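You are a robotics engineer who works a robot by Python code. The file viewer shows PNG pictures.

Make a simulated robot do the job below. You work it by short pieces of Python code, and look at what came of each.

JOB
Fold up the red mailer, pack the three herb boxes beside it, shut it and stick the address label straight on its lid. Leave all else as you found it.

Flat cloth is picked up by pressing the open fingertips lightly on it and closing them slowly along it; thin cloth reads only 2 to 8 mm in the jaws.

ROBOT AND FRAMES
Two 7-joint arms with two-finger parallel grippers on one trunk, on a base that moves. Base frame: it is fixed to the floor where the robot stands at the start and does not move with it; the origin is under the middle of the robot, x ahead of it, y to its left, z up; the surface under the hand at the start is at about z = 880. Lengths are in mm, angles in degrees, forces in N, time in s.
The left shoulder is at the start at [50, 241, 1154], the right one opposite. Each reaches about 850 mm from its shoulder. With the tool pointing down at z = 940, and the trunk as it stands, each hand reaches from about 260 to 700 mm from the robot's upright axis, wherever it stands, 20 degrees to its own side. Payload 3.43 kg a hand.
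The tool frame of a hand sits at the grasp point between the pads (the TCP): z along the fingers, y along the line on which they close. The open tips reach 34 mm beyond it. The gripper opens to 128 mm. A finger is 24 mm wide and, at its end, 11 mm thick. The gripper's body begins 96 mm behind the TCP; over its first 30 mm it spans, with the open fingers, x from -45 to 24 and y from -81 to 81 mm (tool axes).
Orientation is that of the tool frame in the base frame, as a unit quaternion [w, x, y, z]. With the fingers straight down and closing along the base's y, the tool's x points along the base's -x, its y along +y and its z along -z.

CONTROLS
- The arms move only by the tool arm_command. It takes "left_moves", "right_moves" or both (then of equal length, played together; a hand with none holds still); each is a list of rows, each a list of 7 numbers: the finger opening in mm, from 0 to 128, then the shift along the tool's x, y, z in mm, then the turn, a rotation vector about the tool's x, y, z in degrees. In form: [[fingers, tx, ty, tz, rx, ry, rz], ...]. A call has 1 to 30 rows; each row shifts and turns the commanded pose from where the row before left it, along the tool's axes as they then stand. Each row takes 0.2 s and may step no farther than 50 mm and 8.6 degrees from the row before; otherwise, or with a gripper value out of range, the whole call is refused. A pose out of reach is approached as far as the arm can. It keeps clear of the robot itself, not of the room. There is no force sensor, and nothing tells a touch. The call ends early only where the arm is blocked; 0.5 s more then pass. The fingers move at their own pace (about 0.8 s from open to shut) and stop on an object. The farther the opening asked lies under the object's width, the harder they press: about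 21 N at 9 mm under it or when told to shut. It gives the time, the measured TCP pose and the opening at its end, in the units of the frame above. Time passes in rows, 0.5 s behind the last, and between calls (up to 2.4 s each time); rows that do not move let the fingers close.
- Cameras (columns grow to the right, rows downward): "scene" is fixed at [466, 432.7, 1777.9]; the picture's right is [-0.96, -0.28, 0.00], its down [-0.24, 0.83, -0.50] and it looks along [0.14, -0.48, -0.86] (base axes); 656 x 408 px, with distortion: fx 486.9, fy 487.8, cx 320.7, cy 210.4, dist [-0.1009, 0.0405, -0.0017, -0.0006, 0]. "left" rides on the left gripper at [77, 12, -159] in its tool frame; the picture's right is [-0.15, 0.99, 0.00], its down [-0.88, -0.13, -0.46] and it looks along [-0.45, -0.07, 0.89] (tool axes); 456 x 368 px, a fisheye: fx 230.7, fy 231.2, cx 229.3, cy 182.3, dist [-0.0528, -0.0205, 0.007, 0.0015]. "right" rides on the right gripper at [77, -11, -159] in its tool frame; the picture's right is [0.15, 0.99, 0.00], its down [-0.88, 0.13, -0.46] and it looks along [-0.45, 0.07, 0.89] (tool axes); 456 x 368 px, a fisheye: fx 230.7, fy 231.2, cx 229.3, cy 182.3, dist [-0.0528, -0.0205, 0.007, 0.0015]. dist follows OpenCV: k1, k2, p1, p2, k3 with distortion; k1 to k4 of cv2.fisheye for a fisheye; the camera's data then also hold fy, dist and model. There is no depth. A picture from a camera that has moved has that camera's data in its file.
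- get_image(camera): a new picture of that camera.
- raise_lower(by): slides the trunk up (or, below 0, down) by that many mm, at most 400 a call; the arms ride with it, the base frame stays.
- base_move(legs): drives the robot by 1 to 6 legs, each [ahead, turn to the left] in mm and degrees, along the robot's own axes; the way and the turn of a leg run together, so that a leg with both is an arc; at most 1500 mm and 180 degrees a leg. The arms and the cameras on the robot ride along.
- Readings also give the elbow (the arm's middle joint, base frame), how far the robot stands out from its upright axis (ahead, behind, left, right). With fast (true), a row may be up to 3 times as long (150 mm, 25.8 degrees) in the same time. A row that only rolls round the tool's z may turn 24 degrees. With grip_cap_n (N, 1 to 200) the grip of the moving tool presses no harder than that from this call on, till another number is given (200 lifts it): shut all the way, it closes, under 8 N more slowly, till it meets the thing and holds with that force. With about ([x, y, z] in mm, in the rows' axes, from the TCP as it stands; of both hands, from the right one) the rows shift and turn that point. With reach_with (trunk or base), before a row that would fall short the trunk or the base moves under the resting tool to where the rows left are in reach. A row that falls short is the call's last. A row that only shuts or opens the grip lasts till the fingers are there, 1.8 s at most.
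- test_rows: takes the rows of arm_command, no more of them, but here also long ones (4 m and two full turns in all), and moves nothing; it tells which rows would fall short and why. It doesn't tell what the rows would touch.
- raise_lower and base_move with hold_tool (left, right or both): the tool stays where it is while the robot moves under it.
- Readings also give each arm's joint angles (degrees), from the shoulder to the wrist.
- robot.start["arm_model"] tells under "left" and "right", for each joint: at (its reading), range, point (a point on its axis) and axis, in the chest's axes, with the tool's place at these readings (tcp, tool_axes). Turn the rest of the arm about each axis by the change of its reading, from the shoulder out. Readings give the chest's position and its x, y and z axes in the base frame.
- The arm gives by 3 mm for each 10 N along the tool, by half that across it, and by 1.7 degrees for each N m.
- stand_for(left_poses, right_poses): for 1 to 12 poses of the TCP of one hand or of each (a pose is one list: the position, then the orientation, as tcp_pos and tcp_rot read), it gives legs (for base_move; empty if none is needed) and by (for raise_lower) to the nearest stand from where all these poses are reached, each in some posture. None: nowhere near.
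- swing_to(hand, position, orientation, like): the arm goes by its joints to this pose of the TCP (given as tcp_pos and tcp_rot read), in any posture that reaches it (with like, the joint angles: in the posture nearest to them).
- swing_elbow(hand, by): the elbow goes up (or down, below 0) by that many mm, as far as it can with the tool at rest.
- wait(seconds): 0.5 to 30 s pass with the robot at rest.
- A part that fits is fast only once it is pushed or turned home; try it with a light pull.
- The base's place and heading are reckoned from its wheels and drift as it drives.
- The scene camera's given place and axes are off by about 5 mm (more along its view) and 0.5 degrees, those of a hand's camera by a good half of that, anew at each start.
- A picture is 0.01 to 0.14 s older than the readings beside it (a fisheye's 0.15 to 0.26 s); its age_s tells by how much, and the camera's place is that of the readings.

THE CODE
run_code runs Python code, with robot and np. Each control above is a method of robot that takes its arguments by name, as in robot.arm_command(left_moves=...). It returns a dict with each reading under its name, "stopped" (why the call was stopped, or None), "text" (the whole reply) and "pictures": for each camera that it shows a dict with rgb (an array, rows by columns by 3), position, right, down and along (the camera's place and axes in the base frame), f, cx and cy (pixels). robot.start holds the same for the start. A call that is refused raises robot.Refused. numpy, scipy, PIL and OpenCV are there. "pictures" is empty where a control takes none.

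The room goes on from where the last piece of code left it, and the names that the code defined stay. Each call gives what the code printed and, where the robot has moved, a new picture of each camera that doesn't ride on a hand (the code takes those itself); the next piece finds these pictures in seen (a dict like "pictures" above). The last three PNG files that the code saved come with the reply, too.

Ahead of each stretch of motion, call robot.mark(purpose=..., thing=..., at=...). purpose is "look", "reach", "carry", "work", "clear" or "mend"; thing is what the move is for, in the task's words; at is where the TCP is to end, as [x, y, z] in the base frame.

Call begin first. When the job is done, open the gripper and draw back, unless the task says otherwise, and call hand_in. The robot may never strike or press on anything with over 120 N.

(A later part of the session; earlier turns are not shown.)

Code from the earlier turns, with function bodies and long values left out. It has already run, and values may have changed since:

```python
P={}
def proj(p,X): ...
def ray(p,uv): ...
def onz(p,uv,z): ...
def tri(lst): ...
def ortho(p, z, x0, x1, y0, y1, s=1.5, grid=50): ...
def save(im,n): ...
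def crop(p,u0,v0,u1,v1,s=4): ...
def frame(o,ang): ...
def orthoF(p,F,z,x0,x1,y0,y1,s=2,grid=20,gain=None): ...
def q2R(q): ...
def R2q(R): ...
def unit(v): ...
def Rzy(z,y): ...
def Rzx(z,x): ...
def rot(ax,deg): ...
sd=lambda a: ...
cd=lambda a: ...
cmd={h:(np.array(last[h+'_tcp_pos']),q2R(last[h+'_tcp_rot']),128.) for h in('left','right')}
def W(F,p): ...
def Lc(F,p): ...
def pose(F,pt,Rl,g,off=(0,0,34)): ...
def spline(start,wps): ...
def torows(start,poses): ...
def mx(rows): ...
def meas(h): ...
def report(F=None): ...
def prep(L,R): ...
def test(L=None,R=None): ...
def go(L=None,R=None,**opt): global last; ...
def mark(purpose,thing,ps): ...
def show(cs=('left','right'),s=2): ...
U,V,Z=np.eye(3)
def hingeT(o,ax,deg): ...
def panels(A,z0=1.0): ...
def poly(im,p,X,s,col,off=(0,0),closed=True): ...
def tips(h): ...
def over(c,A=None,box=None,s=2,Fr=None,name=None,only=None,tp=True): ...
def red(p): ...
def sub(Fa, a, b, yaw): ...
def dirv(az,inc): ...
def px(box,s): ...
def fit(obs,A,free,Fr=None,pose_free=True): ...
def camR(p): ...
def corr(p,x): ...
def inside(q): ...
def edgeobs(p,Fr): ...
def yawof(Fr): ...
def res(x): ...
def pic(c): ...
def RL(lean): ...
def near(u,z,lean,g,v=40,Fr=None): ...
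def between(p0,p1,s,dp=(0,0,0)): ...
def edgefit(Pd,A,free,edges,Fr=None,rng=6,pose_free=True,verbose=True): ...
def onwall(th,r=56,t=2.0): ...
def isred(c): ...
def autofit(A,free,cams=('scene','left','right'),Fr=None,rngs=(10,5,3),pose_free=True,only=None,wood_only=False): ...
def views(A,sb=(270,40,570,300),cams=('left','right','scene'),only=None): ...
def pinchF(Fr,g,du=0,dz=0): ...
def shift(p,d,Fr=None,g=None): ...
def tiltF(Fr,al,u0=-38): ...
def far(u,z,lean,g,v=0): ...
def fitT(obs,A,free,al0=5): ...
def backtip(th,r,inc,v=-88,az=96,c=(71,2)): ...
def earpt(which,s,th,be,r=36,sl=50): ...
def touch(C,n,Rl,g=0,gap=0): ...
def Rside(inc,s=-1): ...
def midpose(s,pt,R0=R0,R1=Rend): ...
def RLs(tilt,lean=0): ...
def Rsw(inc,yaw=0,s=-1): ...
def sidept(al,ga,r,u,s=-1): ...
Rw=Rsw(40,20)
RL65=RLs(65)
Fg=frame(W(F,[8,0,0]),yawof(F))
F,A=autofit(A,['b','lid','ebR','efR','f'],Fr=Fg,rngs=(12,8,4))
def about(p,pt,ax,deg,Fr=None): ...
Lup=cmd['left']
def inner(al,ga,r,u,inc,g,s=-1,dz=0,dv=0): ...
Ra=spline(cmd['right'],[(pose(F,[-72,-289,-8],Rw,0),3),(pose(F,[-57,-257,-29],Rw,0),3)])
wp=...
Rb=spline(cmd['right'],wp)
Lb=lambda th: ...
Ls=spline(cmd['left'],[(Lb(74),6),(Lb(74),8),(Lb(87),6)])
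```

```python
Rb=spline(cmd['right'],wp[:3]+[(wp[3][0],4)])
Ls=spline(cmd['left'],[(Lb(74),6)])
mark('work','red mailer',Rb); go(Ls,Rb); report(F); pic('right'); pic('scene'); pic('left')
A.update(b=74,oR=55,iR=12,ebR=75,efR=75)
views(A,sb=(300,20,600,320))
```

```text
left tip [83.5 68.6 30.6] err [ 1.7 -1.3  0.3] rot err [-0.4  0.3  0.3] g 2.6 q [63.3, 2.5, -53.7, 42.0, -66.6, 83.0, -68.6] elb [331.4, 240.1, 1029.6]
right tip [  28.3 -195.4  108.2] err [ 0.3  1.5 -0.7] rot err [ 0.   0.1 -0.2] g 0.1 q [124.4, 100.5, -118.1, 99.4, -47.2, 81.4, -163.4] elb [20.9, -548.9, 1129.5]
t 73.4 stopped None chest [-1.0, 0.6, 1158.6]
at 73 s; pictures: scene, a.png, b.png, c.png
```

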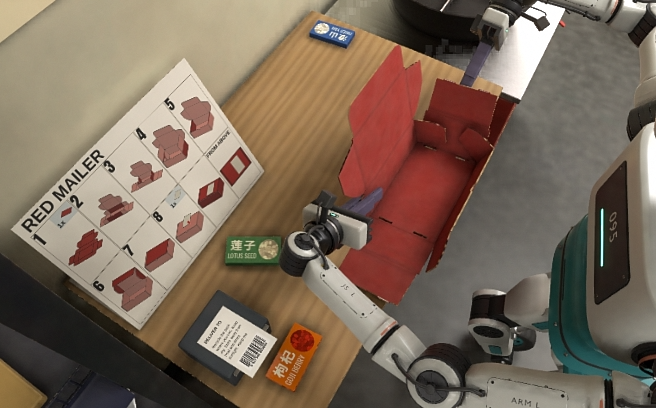

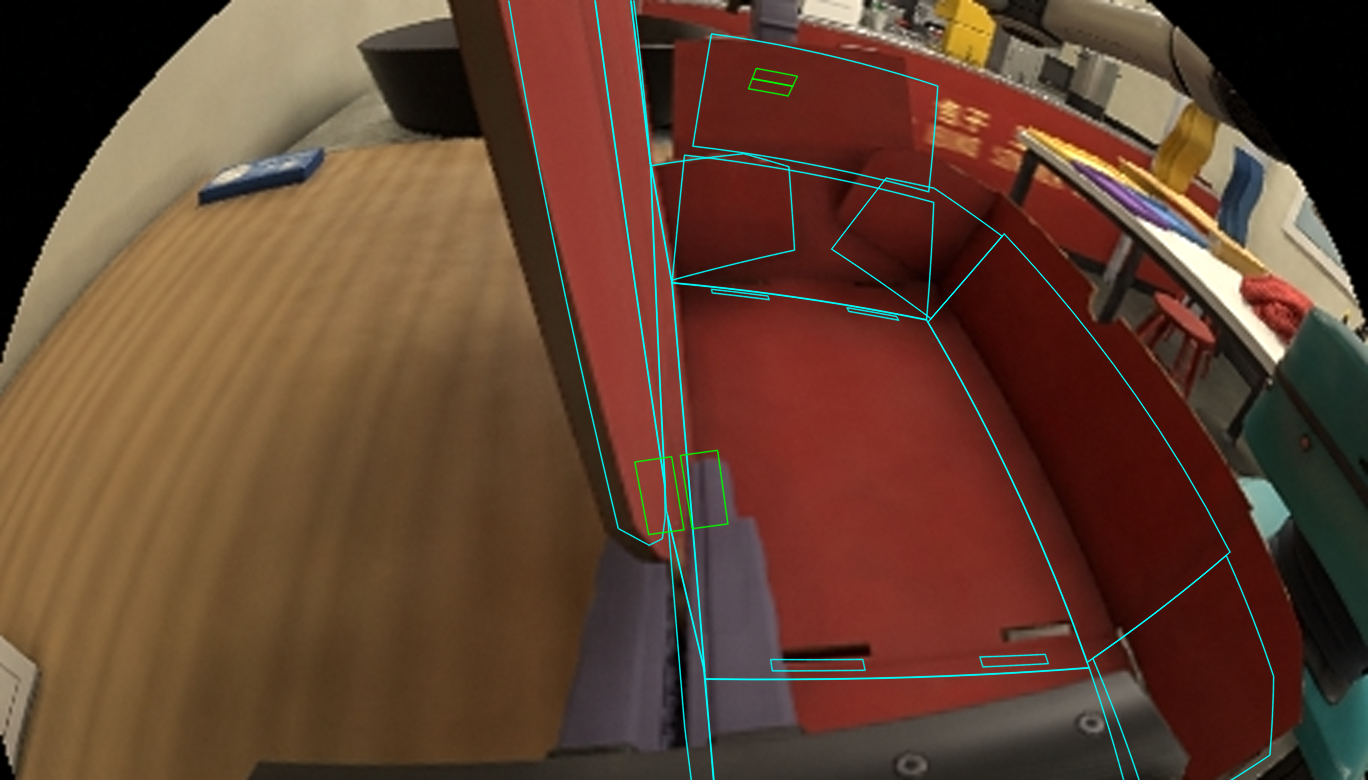

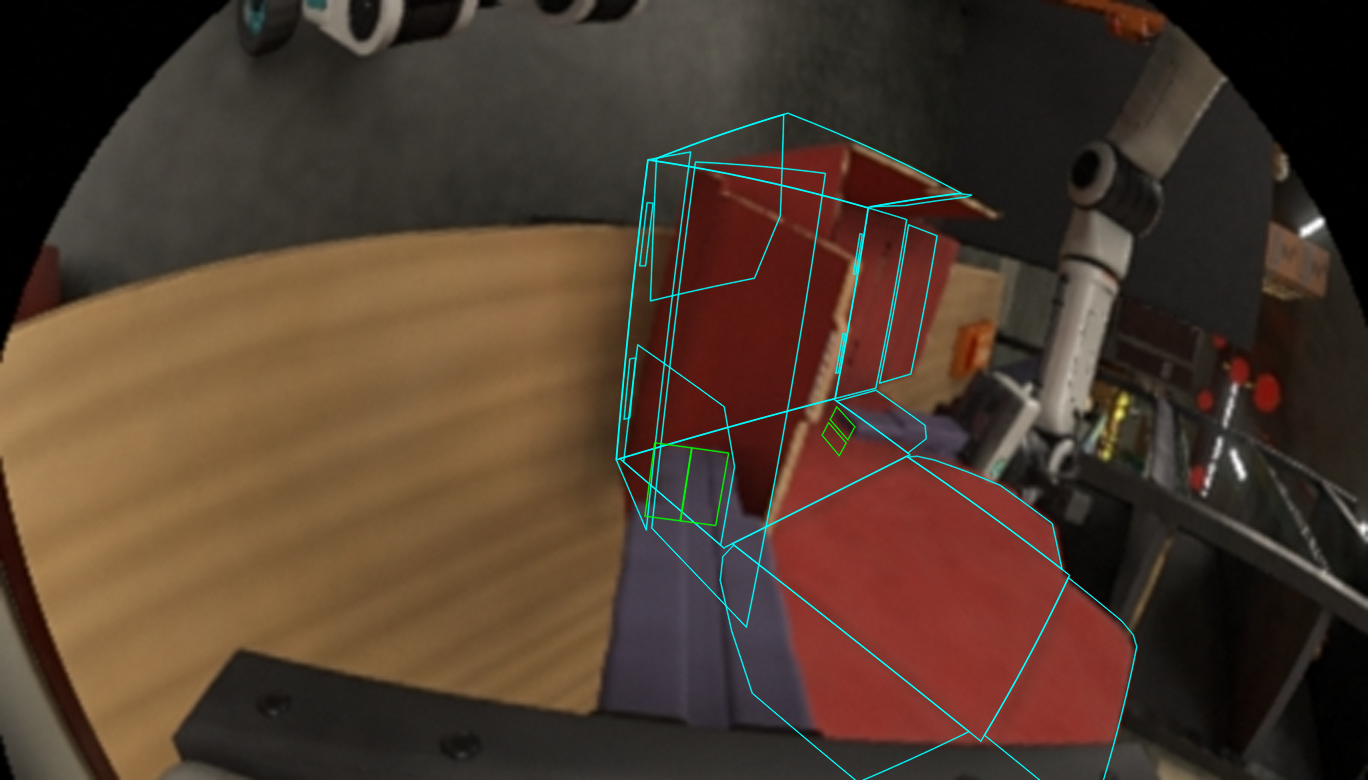

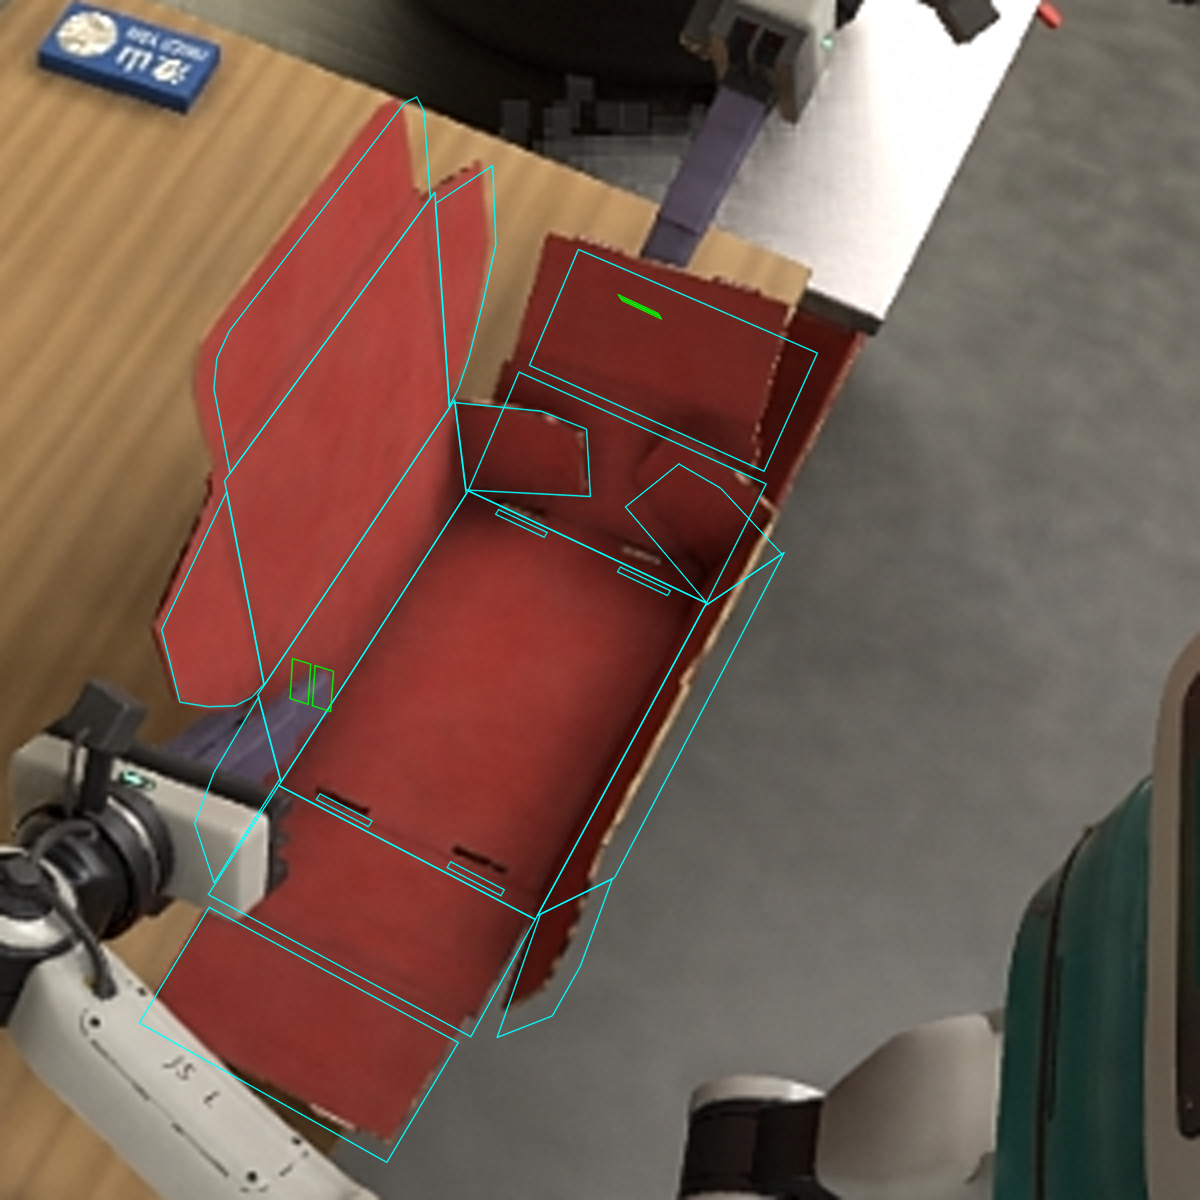

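```python
Rb=spline(cmd['right'],[(wp[4][0],4),(wp[5][0],5)])
Ls=spline(cmd['left'],[(Lb(88),8)])
mark('work','red mailer',Rb); go(Ls,Rb); report(F); pic('right'); pic('scene'); pic('left')
A.update(b=88,oR=90,iR=30,ebR=90,efR=90)
views(A,sb=(300,20,600,320))
```

```text
left tip [74.  69.8 33.1] err [-0.1 -0.2  1.9] rot err [-0.3  0.3 -0.7] g 2.6 q [58.2, 9.4, -53.3, 59.2, -70.2, 74.9, -73.0] elb [319.8, 278.4, 1008.5]
right tip [ -1.2 -91.4 126.8] err [-1.3  0.7 -0.6] rot err [ 0.1 -0.1 -0.1] g 0.1 q [122.9, 89.6, -111.1, 118.5, -56.9, 73.3, -136.9] elb [72.3, -550.9, 1161.2]
t 75.4 stopped None chest [-1.1, 0.5, 1158.6]
at 75 s; pictures: scene, a.png, b.png, c.png
```

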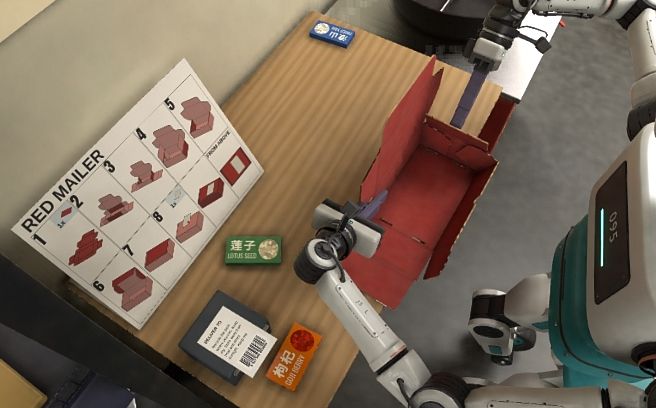

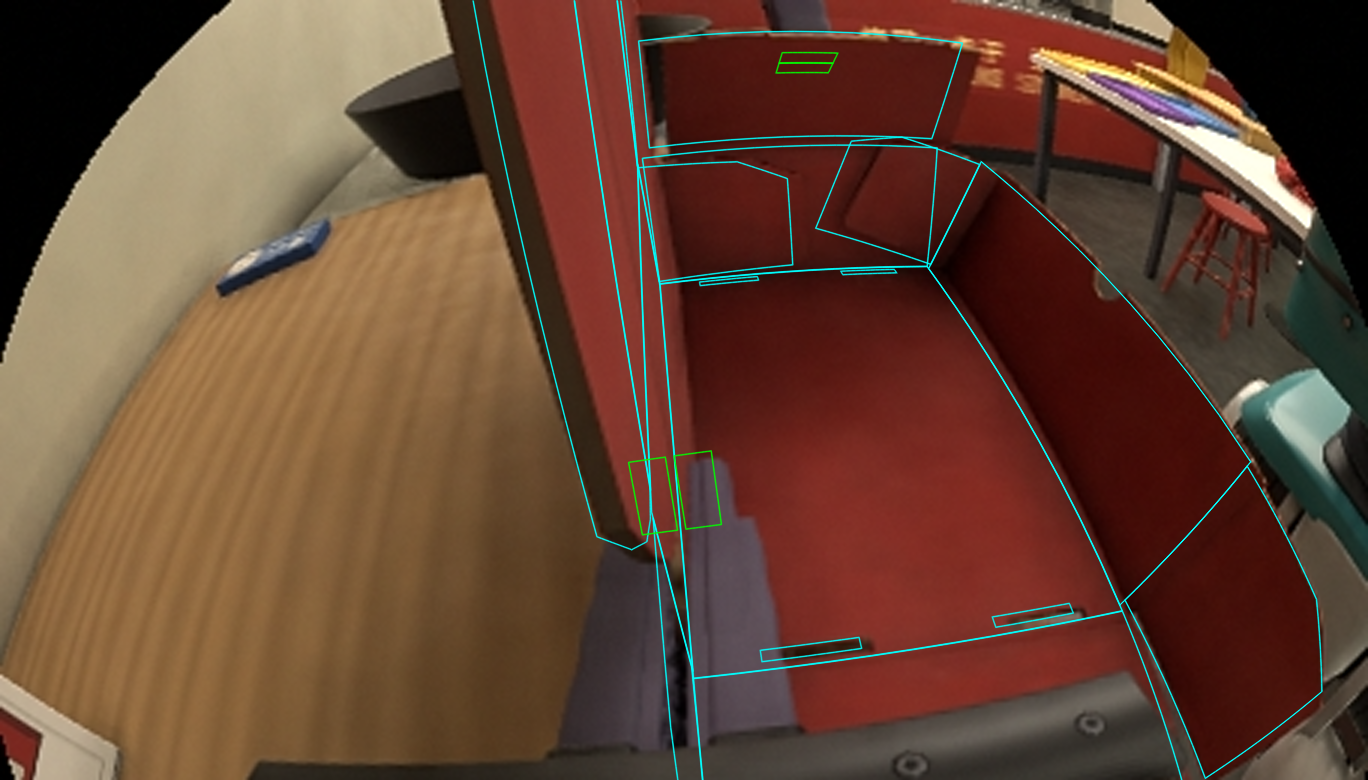

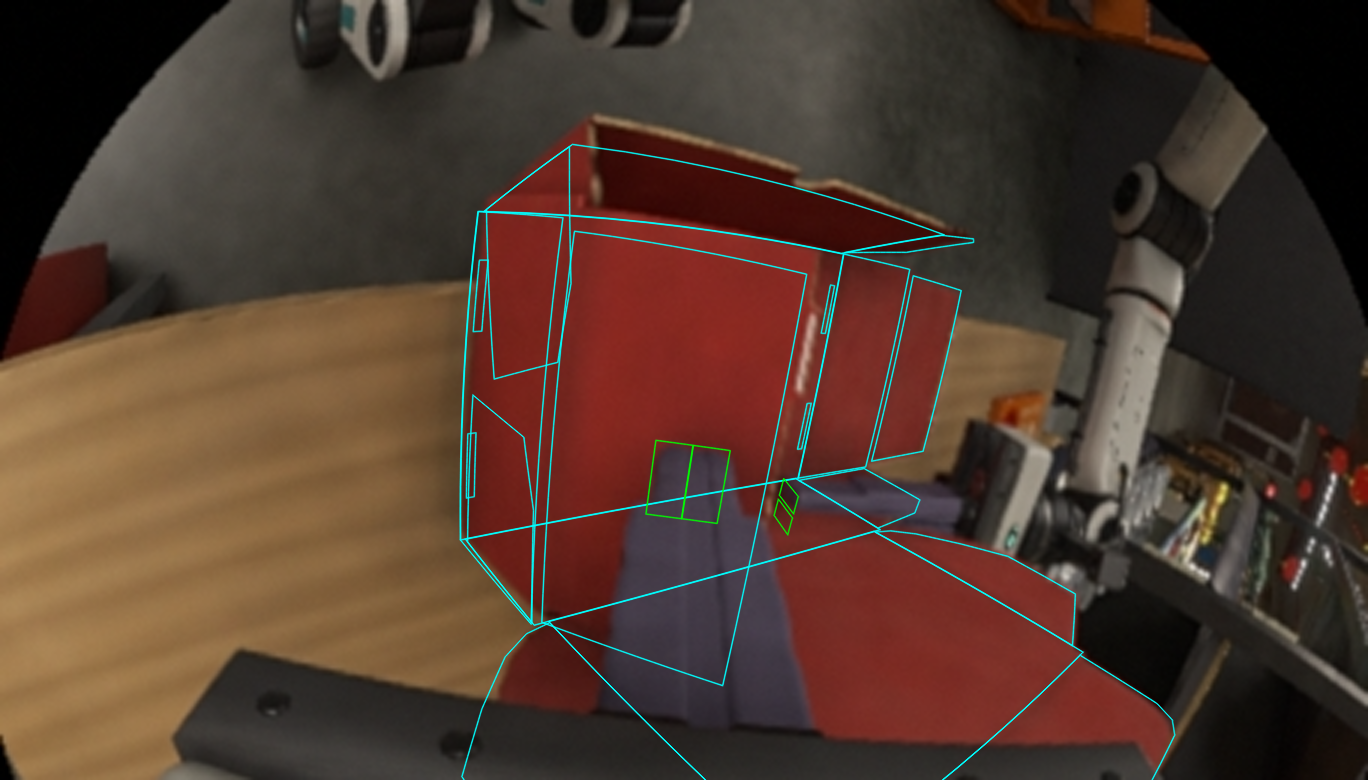

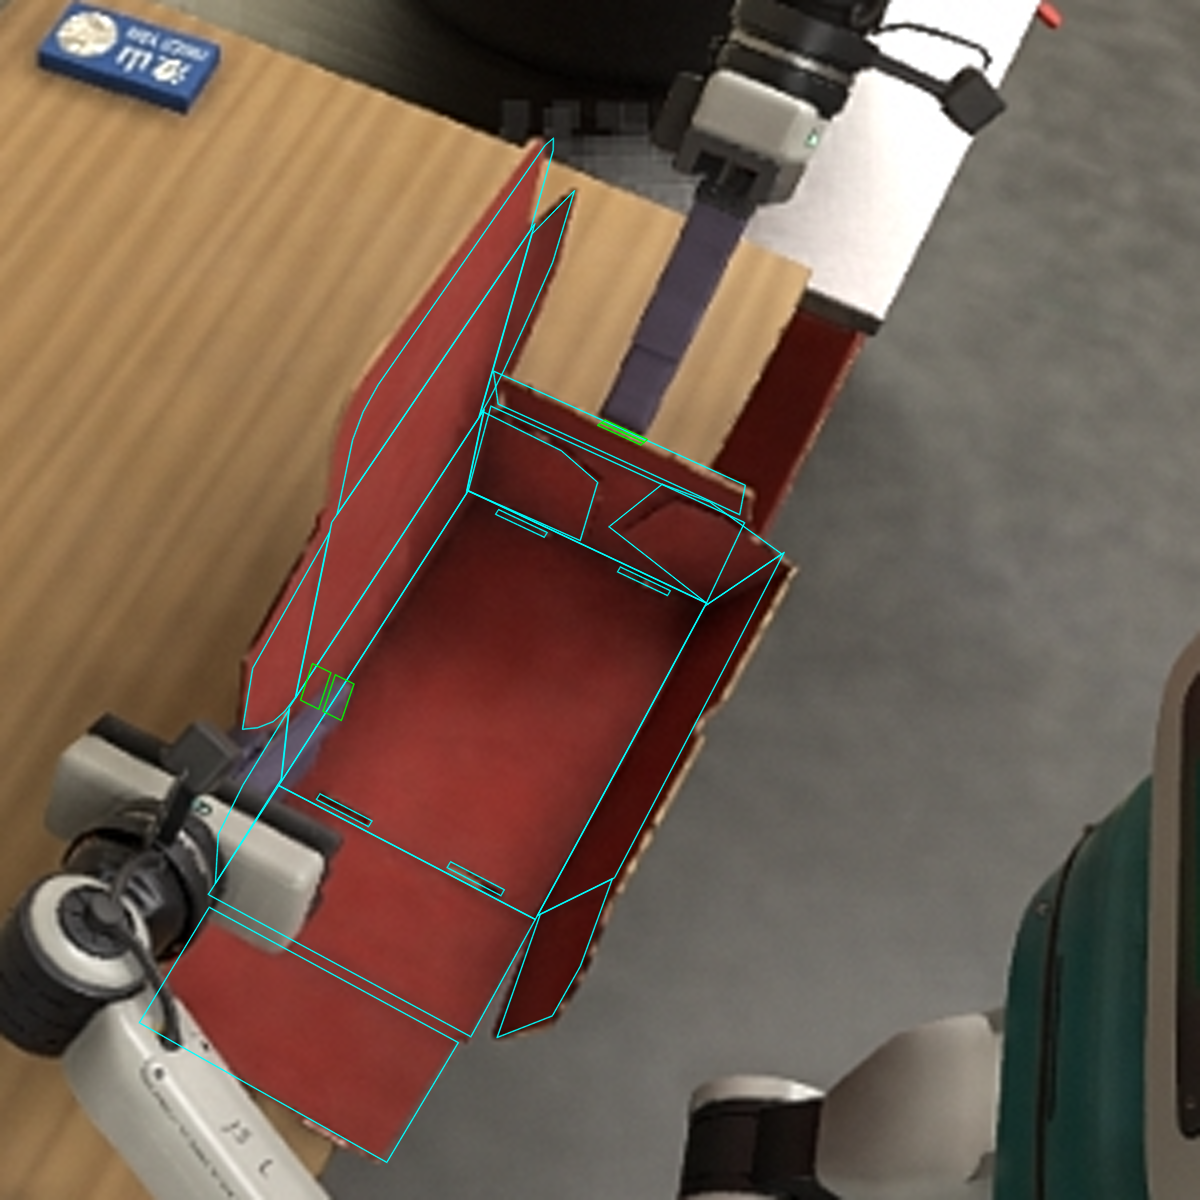

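```python
a=px((300,20),4); b=px((0,0),3)
obs=[('scene','front',1,a(796,568)),('scene','iR',1,a(752,491)),('scene','iR',2,a(497,374)),('scene','iL',1,a(388,1162)),('scene','iL',2,a(142,1022)),('scene','efL',1,a(502,1040)),
('right','front',1,b(593,117)),('right','iR',1,b(823,252)),('left','front',1,b(1000,170)),('left','iR',1,b(980,46)),('left','iR',2,b(661,40)),('left','slot1L',0,b(869,641)),('left','slot-1L',1,b(1084,610)),('left','base',0,b(946,270))]
F,A=fit(obs,A,['f','oR','iR'])
report(F)
def fing(C,n,Rl,g,sy=1,gap=0):
    h=11.5*abs(n@Rl[:,0])+5*abs(n@Rl[:,1])+gap
    return pose(F,C+n*h,Rl,g,(0,sy*(g/2+5.5),34))
def nearc(p): return [Lc(F,p[0]+p[1]@[x,-p[2]/2,34]) for x in(12,-12)]
K=[]
for ga,r,u,inc,yaw,g,n in((42,49,0,56,24,55,4),(52,48,-6,60,48,116,4),(60,47,-9,62,70,128,4),(76,46,-2,67,75,88,4),(100,45,0,77,75,78,4)):
    K.append((fing(*sidept(90,ga,r,u),Rsw(inc,yaw),g),n)); print(ga,sidept(90,ga,r,u)[0],nearc(K[-1][0]))
Rb=spline(cmd['right'],K); test(None,Rb)
views(A,sb=(300,20,600,320),cams=('left','right'))
```

```text
T [  34.3 -167.9    0. ] yaw -1.7 {'f': 67.6, 'oR': 91.6, 'iR': 27.2} res [1.7 2.7 4.  3.3 1.6 3.3 2.8 0.4 1.7 0.6 2.6 0.9 1.5 3.3]
left tip [78.5 69.2 33.1] err [-0.1 -0.2  1.9] rot err [-0.3  0.3 -0.7] g 2.6 q [58.2, 9.4, -53.3, 59.2, -70.2, 74.9, -73.0] elb [319.8, 278.4, 1008.5]
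right tip [  5.9 -93.3 126.8] err [-1.3  0.7 -0.6] rot err [ 0.1 -0.1 -0.1] g 0.1 q [122.9, 89.6, -111.1, 118.5, -56.9, 73.3, -136.9] elb [72.3, -550.9, 1161.2]
t 75.4 stopped None chest [-1.1, 0.5, 1158.6]
42 [  0.  -80.3 118.7] [array([ -31.4, -124.6,   87.8]), array([  -9.4, -134.3,   87.8])]
52 [ -6.  -74.6 111.7] [array([ -92.2, -139.5,   55.3]), array([ -76.2, -157.3,   55.3])]
60 [ -9.  -71.2 105.6] [array([-123.9, -103.6,   48.7]), array([-115.7, -126.1,   48.7])]
76 [ -2.  -66.2  92.8] [array([-88.2, -77.9,  60.4]), array([ -82. , -101.1,   60.4])]
100 [  0.  -65.   72.9] [array([-81.7, -73.9,  57.4]), array([-75.5, -97.1,  57.4])]
20 {'right_moves': (np.float64(12.7), np.float64(8.3))}
right hand would fall short: row 6, 7, 8, 9, 10, 11, 12 (row 6: joint 4 at its end (1 is at the shoulder); short by 5.0 mm and 2.0 degrees; another posture of the arm reaches the last pose; with reach_with the robot looks for a place from which the rows are in reach)
at 75 s; pictures: scene, a.png, b.png
```

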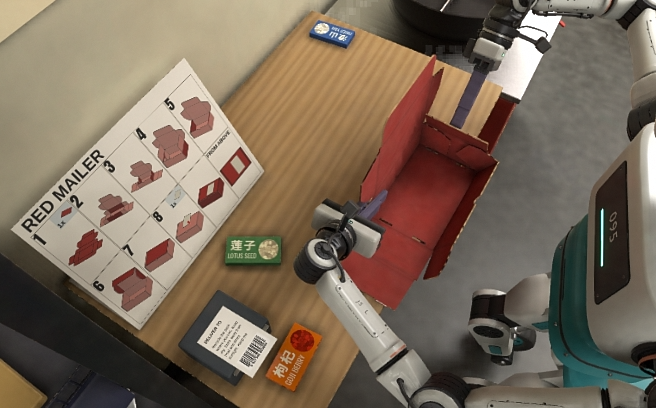

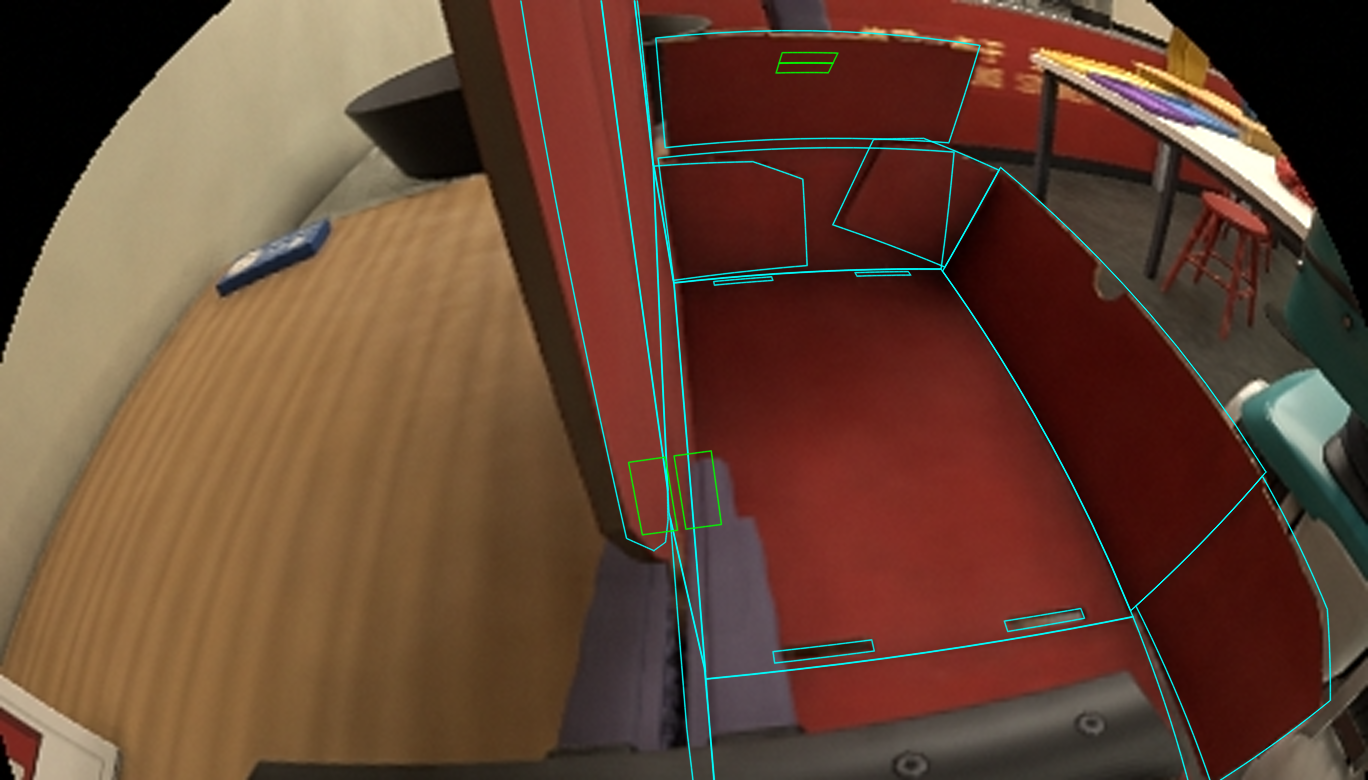

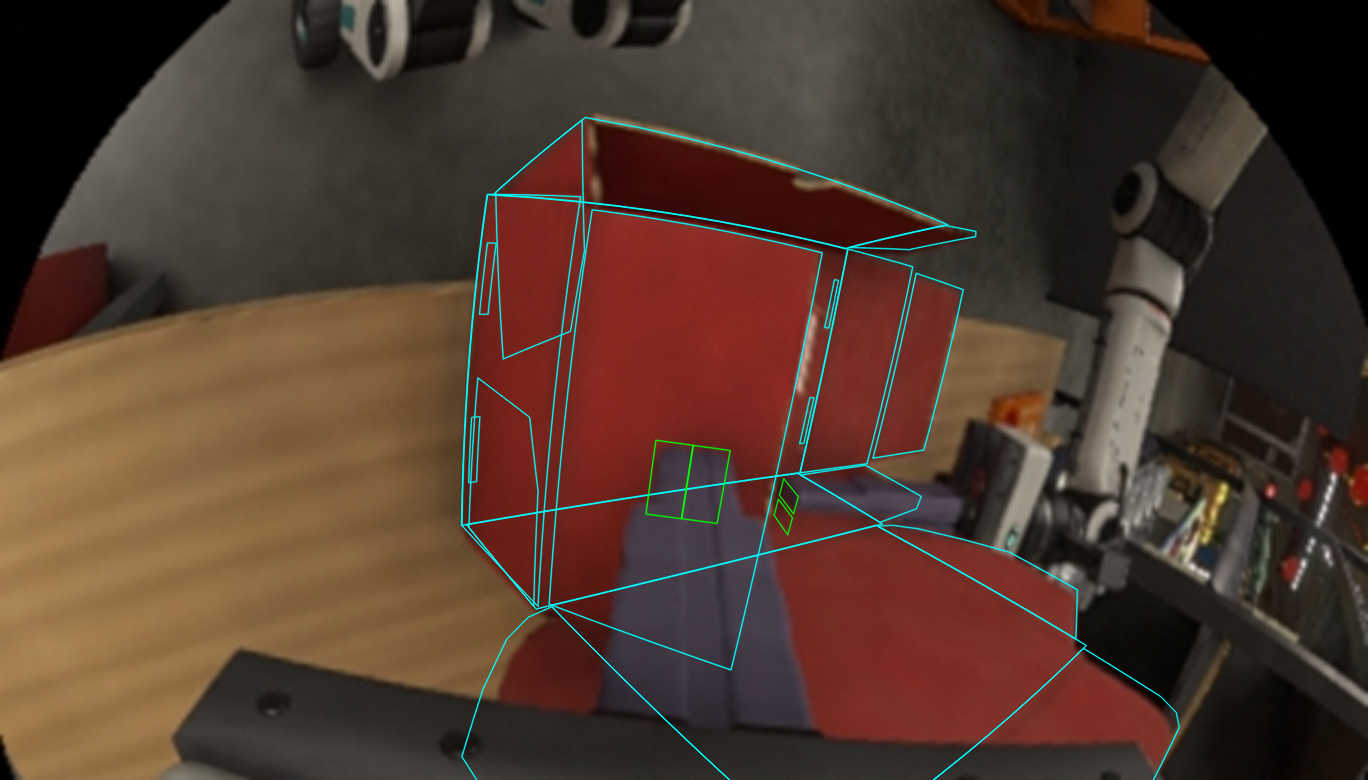

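```python
def lead(ps,k=1): return [(p[0],p[1],ps[min(i+k,len(ps)-1)][2]) for i,p in enumerate(ps)]
K=[]
for ga,r,u,inc,yaw,g,n in((45,49,4,62,20,56,4),(62,48,4,72,44,124,5),(78,47,2,79,68,128,4),(88,46,2,79,75,88,4),(102,45,2,83,75,78,3)):
    K.append((fing(*sidept(90,ga,r,u),Rsw(inc,yaw),g),n)); print(ga,sidept(90,ga,r,u)[0],nearc(K[-1][0]))
Rb=lead(spline(cmd['right'],K)); test(None,Rb)
```

```text
45 [  4.  -78.3 116.9] [array([ -25.8, -128.1,   90.9]), array([  -3.3, -136.3,   90.9])]
62 [  4.  -69.4 104.6] [array([ -90.2, -151.5,   68.1]), array([ -72.9, -168.2,   68.1])]
78 [  2.  -64.7  91.4] [array([-124. , -103.2,   68.6]), array([-115. , -125.5,   68.6])]
88 [  2.  -64.1  82.9] [array([-89.8, -76.3,  66.3]), array([-83.5, -99.4,  66.3])]
102 [  2.  -65.2  71.3] [array([-81.2, -74.4,  64.2]), array([-74.9, -97.5,  64.2])]
20 {'right_moves': (np.float64(11.4), np.float64(7.6))}
every row is in reach
at 75 s; pictures: scene
```

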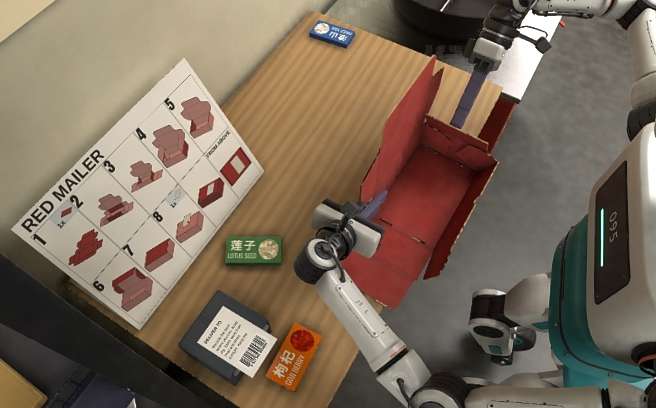

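```python
K=[]
for ga,r,u,inc,yaw,g,n in((46,49,5,62,20,56,4),(65,48,7,72,44,124,5),(82,47,7,76.5,68,128,4),(91,46,6,75,75,94,4),(102,45,4,79,75,82,3)):
    K.append((fing(*sidept(90,ga,r,u),Rsw(inc,yaw),g),n)); print(ga,sidept(90,ga,r,u)[0],nearc(K[-1][0]))
Rb=lead(spline(cmd['right'],K)); test(None,Rb)
```

```text
46 [  5.  -77.6 116.3] [array([ -24.8, -127.3,   90.2]), array([  -2.3, -135.5,   90.2])]
65 [  7.  -68.1 102.2] [array([ -87.2, -149.8,   65.3]), array([ -69.9, -166.4,   65.3])]
82 [  7.  -63.9  88. ] [array([-117.9, -101.7,   59.2]), array([-108.9, -124. ,   59.2])]
91 [  6.  -63.8  80.4] [array([-89.9, -77.1,  56.1]), array([ -83.7, -100.3,   56.1])]
102 [  4.  -65.2  71.3] [array([-82.1, -75.1,  58. ]), array([-75.9, -98.3,  58. ])]
20 {'right_moves': (np.float64(11.2), np.float64(7.6))}
right hand would fall short: row 11, 12, 13 (row 11: joint 4 at its end (1 is at the shoulder); short by 12.0 mm and 7.0 degrees; another posture of the arm reaches the last pose; with reach_with the robot looks for a place from which the rows are in reach)
at 75 s; pictures: scene
```

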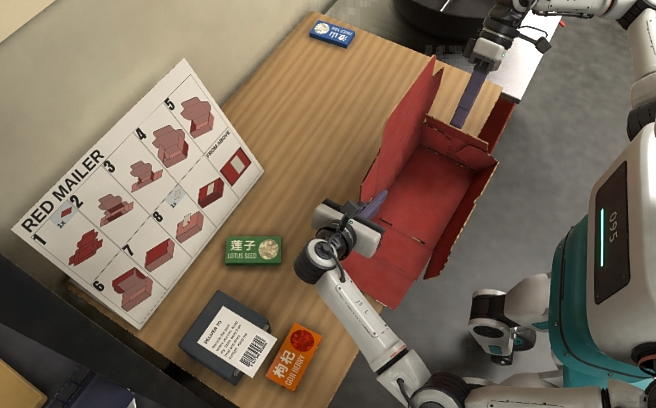

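```python
K=[]
for ga,r,u,inc,yaw,g,n in((47,49,5,62,20,56,4),(68,48,6,74,44,124,5),(87,47,5,80,68,128,4),(93,46,5,77,75,93,4),(102,45,4,80,75,82,3)):
    K.append((fing(*sidept(90,ga,r,u),Rsw(inc,yaw),g),n)); print(ga,sidept(90,ga,r,u)[0],nearc(K[-1][0]))
Rb=lead(spline(cmd['right'],K))
def ok(L=None,R=None):
    n,kw,_=prep(L,R); t=robot.test_rows(**kw)['text']; print(n,{k:mx(v) for k,v in kw.items()},t); return t.startswith('every row')
if ok(None,Rb):
    mark('work','red mailer',Rb); go(None,Rb); report(F); pic('right'); pic('scene'); pic('left')
    A.update(b=88,oR=90,iR=102,f=88)
    views(A,sb=(300,20,600,320))
```

```text
47 [  5.  -77.  115.6] [array([ -24.8, -126.5,   89.5]), array([  -2.3, -134.7,   89.5])]
68 [  6.  -66.8  99.9] [array([ -89.1, -149.2,   67. ]), array([ -71.8, -165.9,   67. ])]
87 [  5.  -63.2  83.8] [array([-121.4, -101.4,   61.9]), array([-112.4, -123.6,   61.9])]
93 [  5.  -63.8  78.7] [array([-90.8, -76.9,  58.3]), array([ -84.6, -100.1,   58.3])]
102 [  4.  -65.2  71.3] [array([-82.3, -75.2,  59.5]), array([-76.1, -98.3,  59.5])]
20 {'right_moves': (np.float64(11.3), np.float64(7.6))} every row is in reach
left tip [82.8 74.2 30.8] err [ 3.1  4.8 -0.5] rot err [-0.4  0.1  1.1] g 2.6 q [57.7, 10.1, -53.0, 59.7, -70.6, 73.6, -72.5] elb [316.3, 280.6, 1003.6]
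right tip [-44.4 -76.3  75. ] err [-5.4 -0.4  8.1] rot err [ 0.8 -2.1 -0.8] g 92.0 q [127.2, 64.4, -114.4, 141.3, -84.7, 80.9, -13.7] elb [175.1, -512.9, 1243.5]
t 79.8 stopped None chest [-2.1, 1.2, 1158.7]
at 80 s; pictures: scene, a.png, b.png, c.png
```

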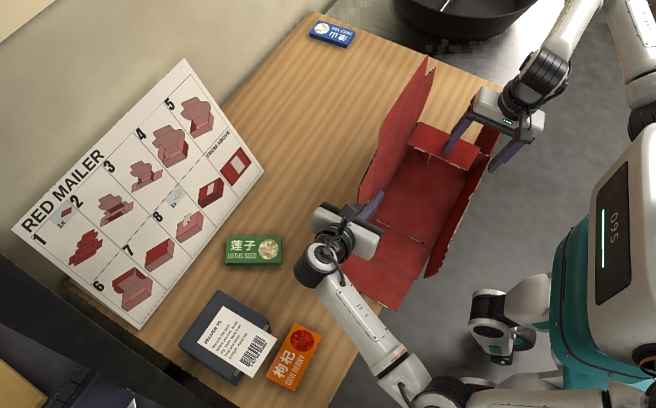

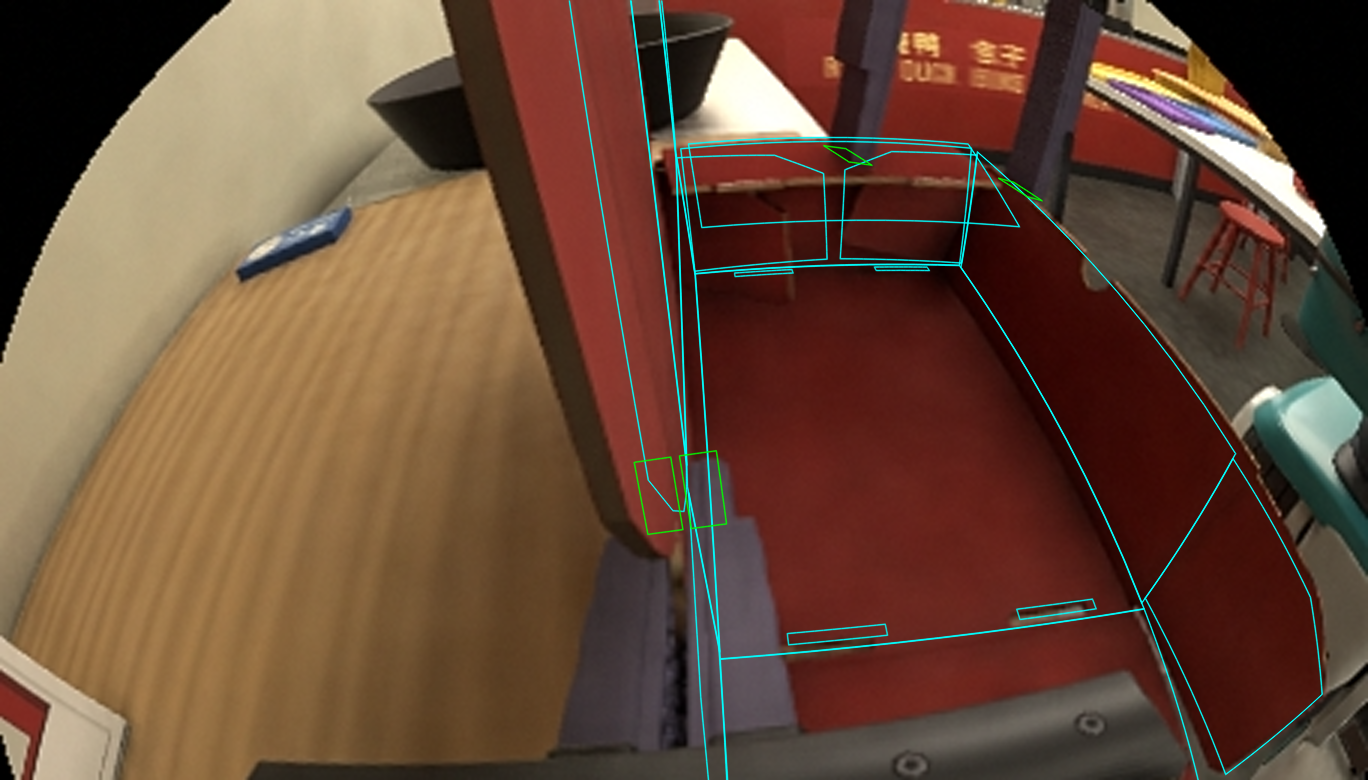

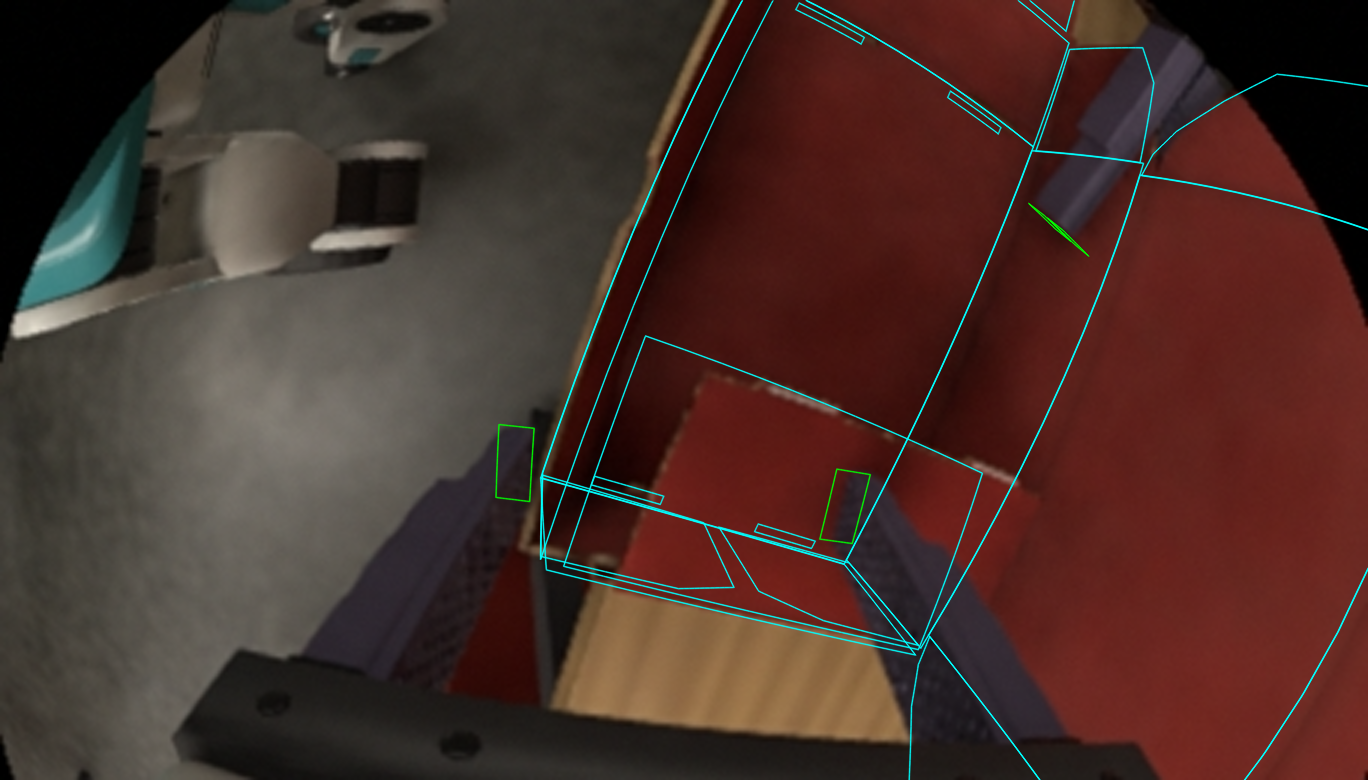

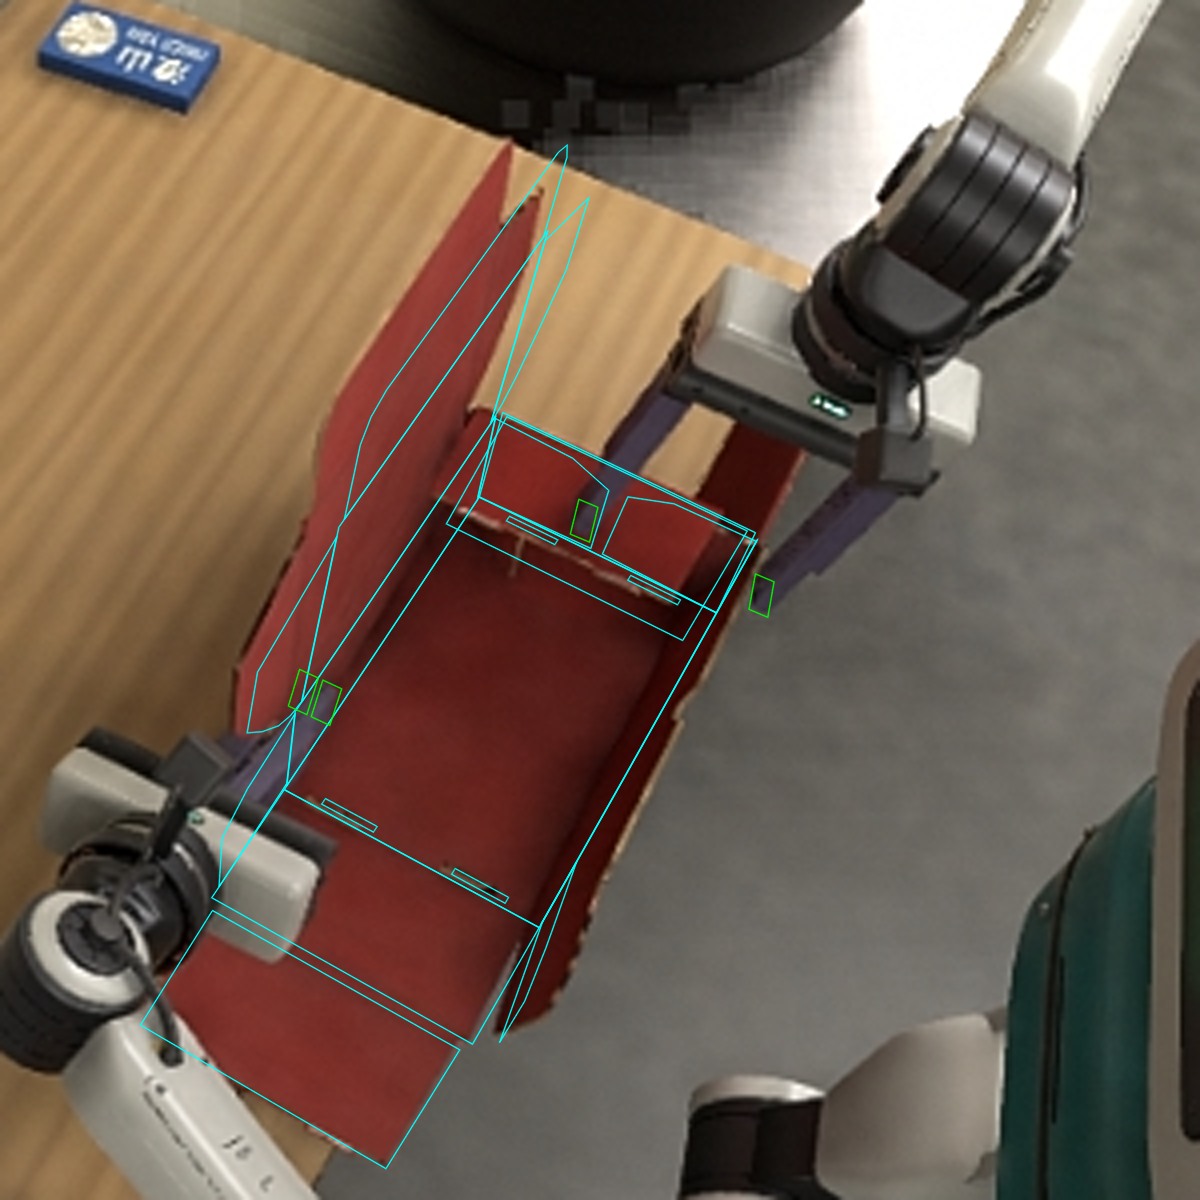

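```python
def enh(im,gam=0.6): return (255*(im/255.)**gam).astype(np.uint8)
save(enh(crop(P['left'],200,20,370,130,8)),'a.png'); save(enh(crop(P['right'],150,100,370,240,6)),'b.png'); save(enh(crop(P['scene'],395,105,515,195,10)),'c.png')
```

```text
at 80 s; pictures: a.png, b.png, c.png
```

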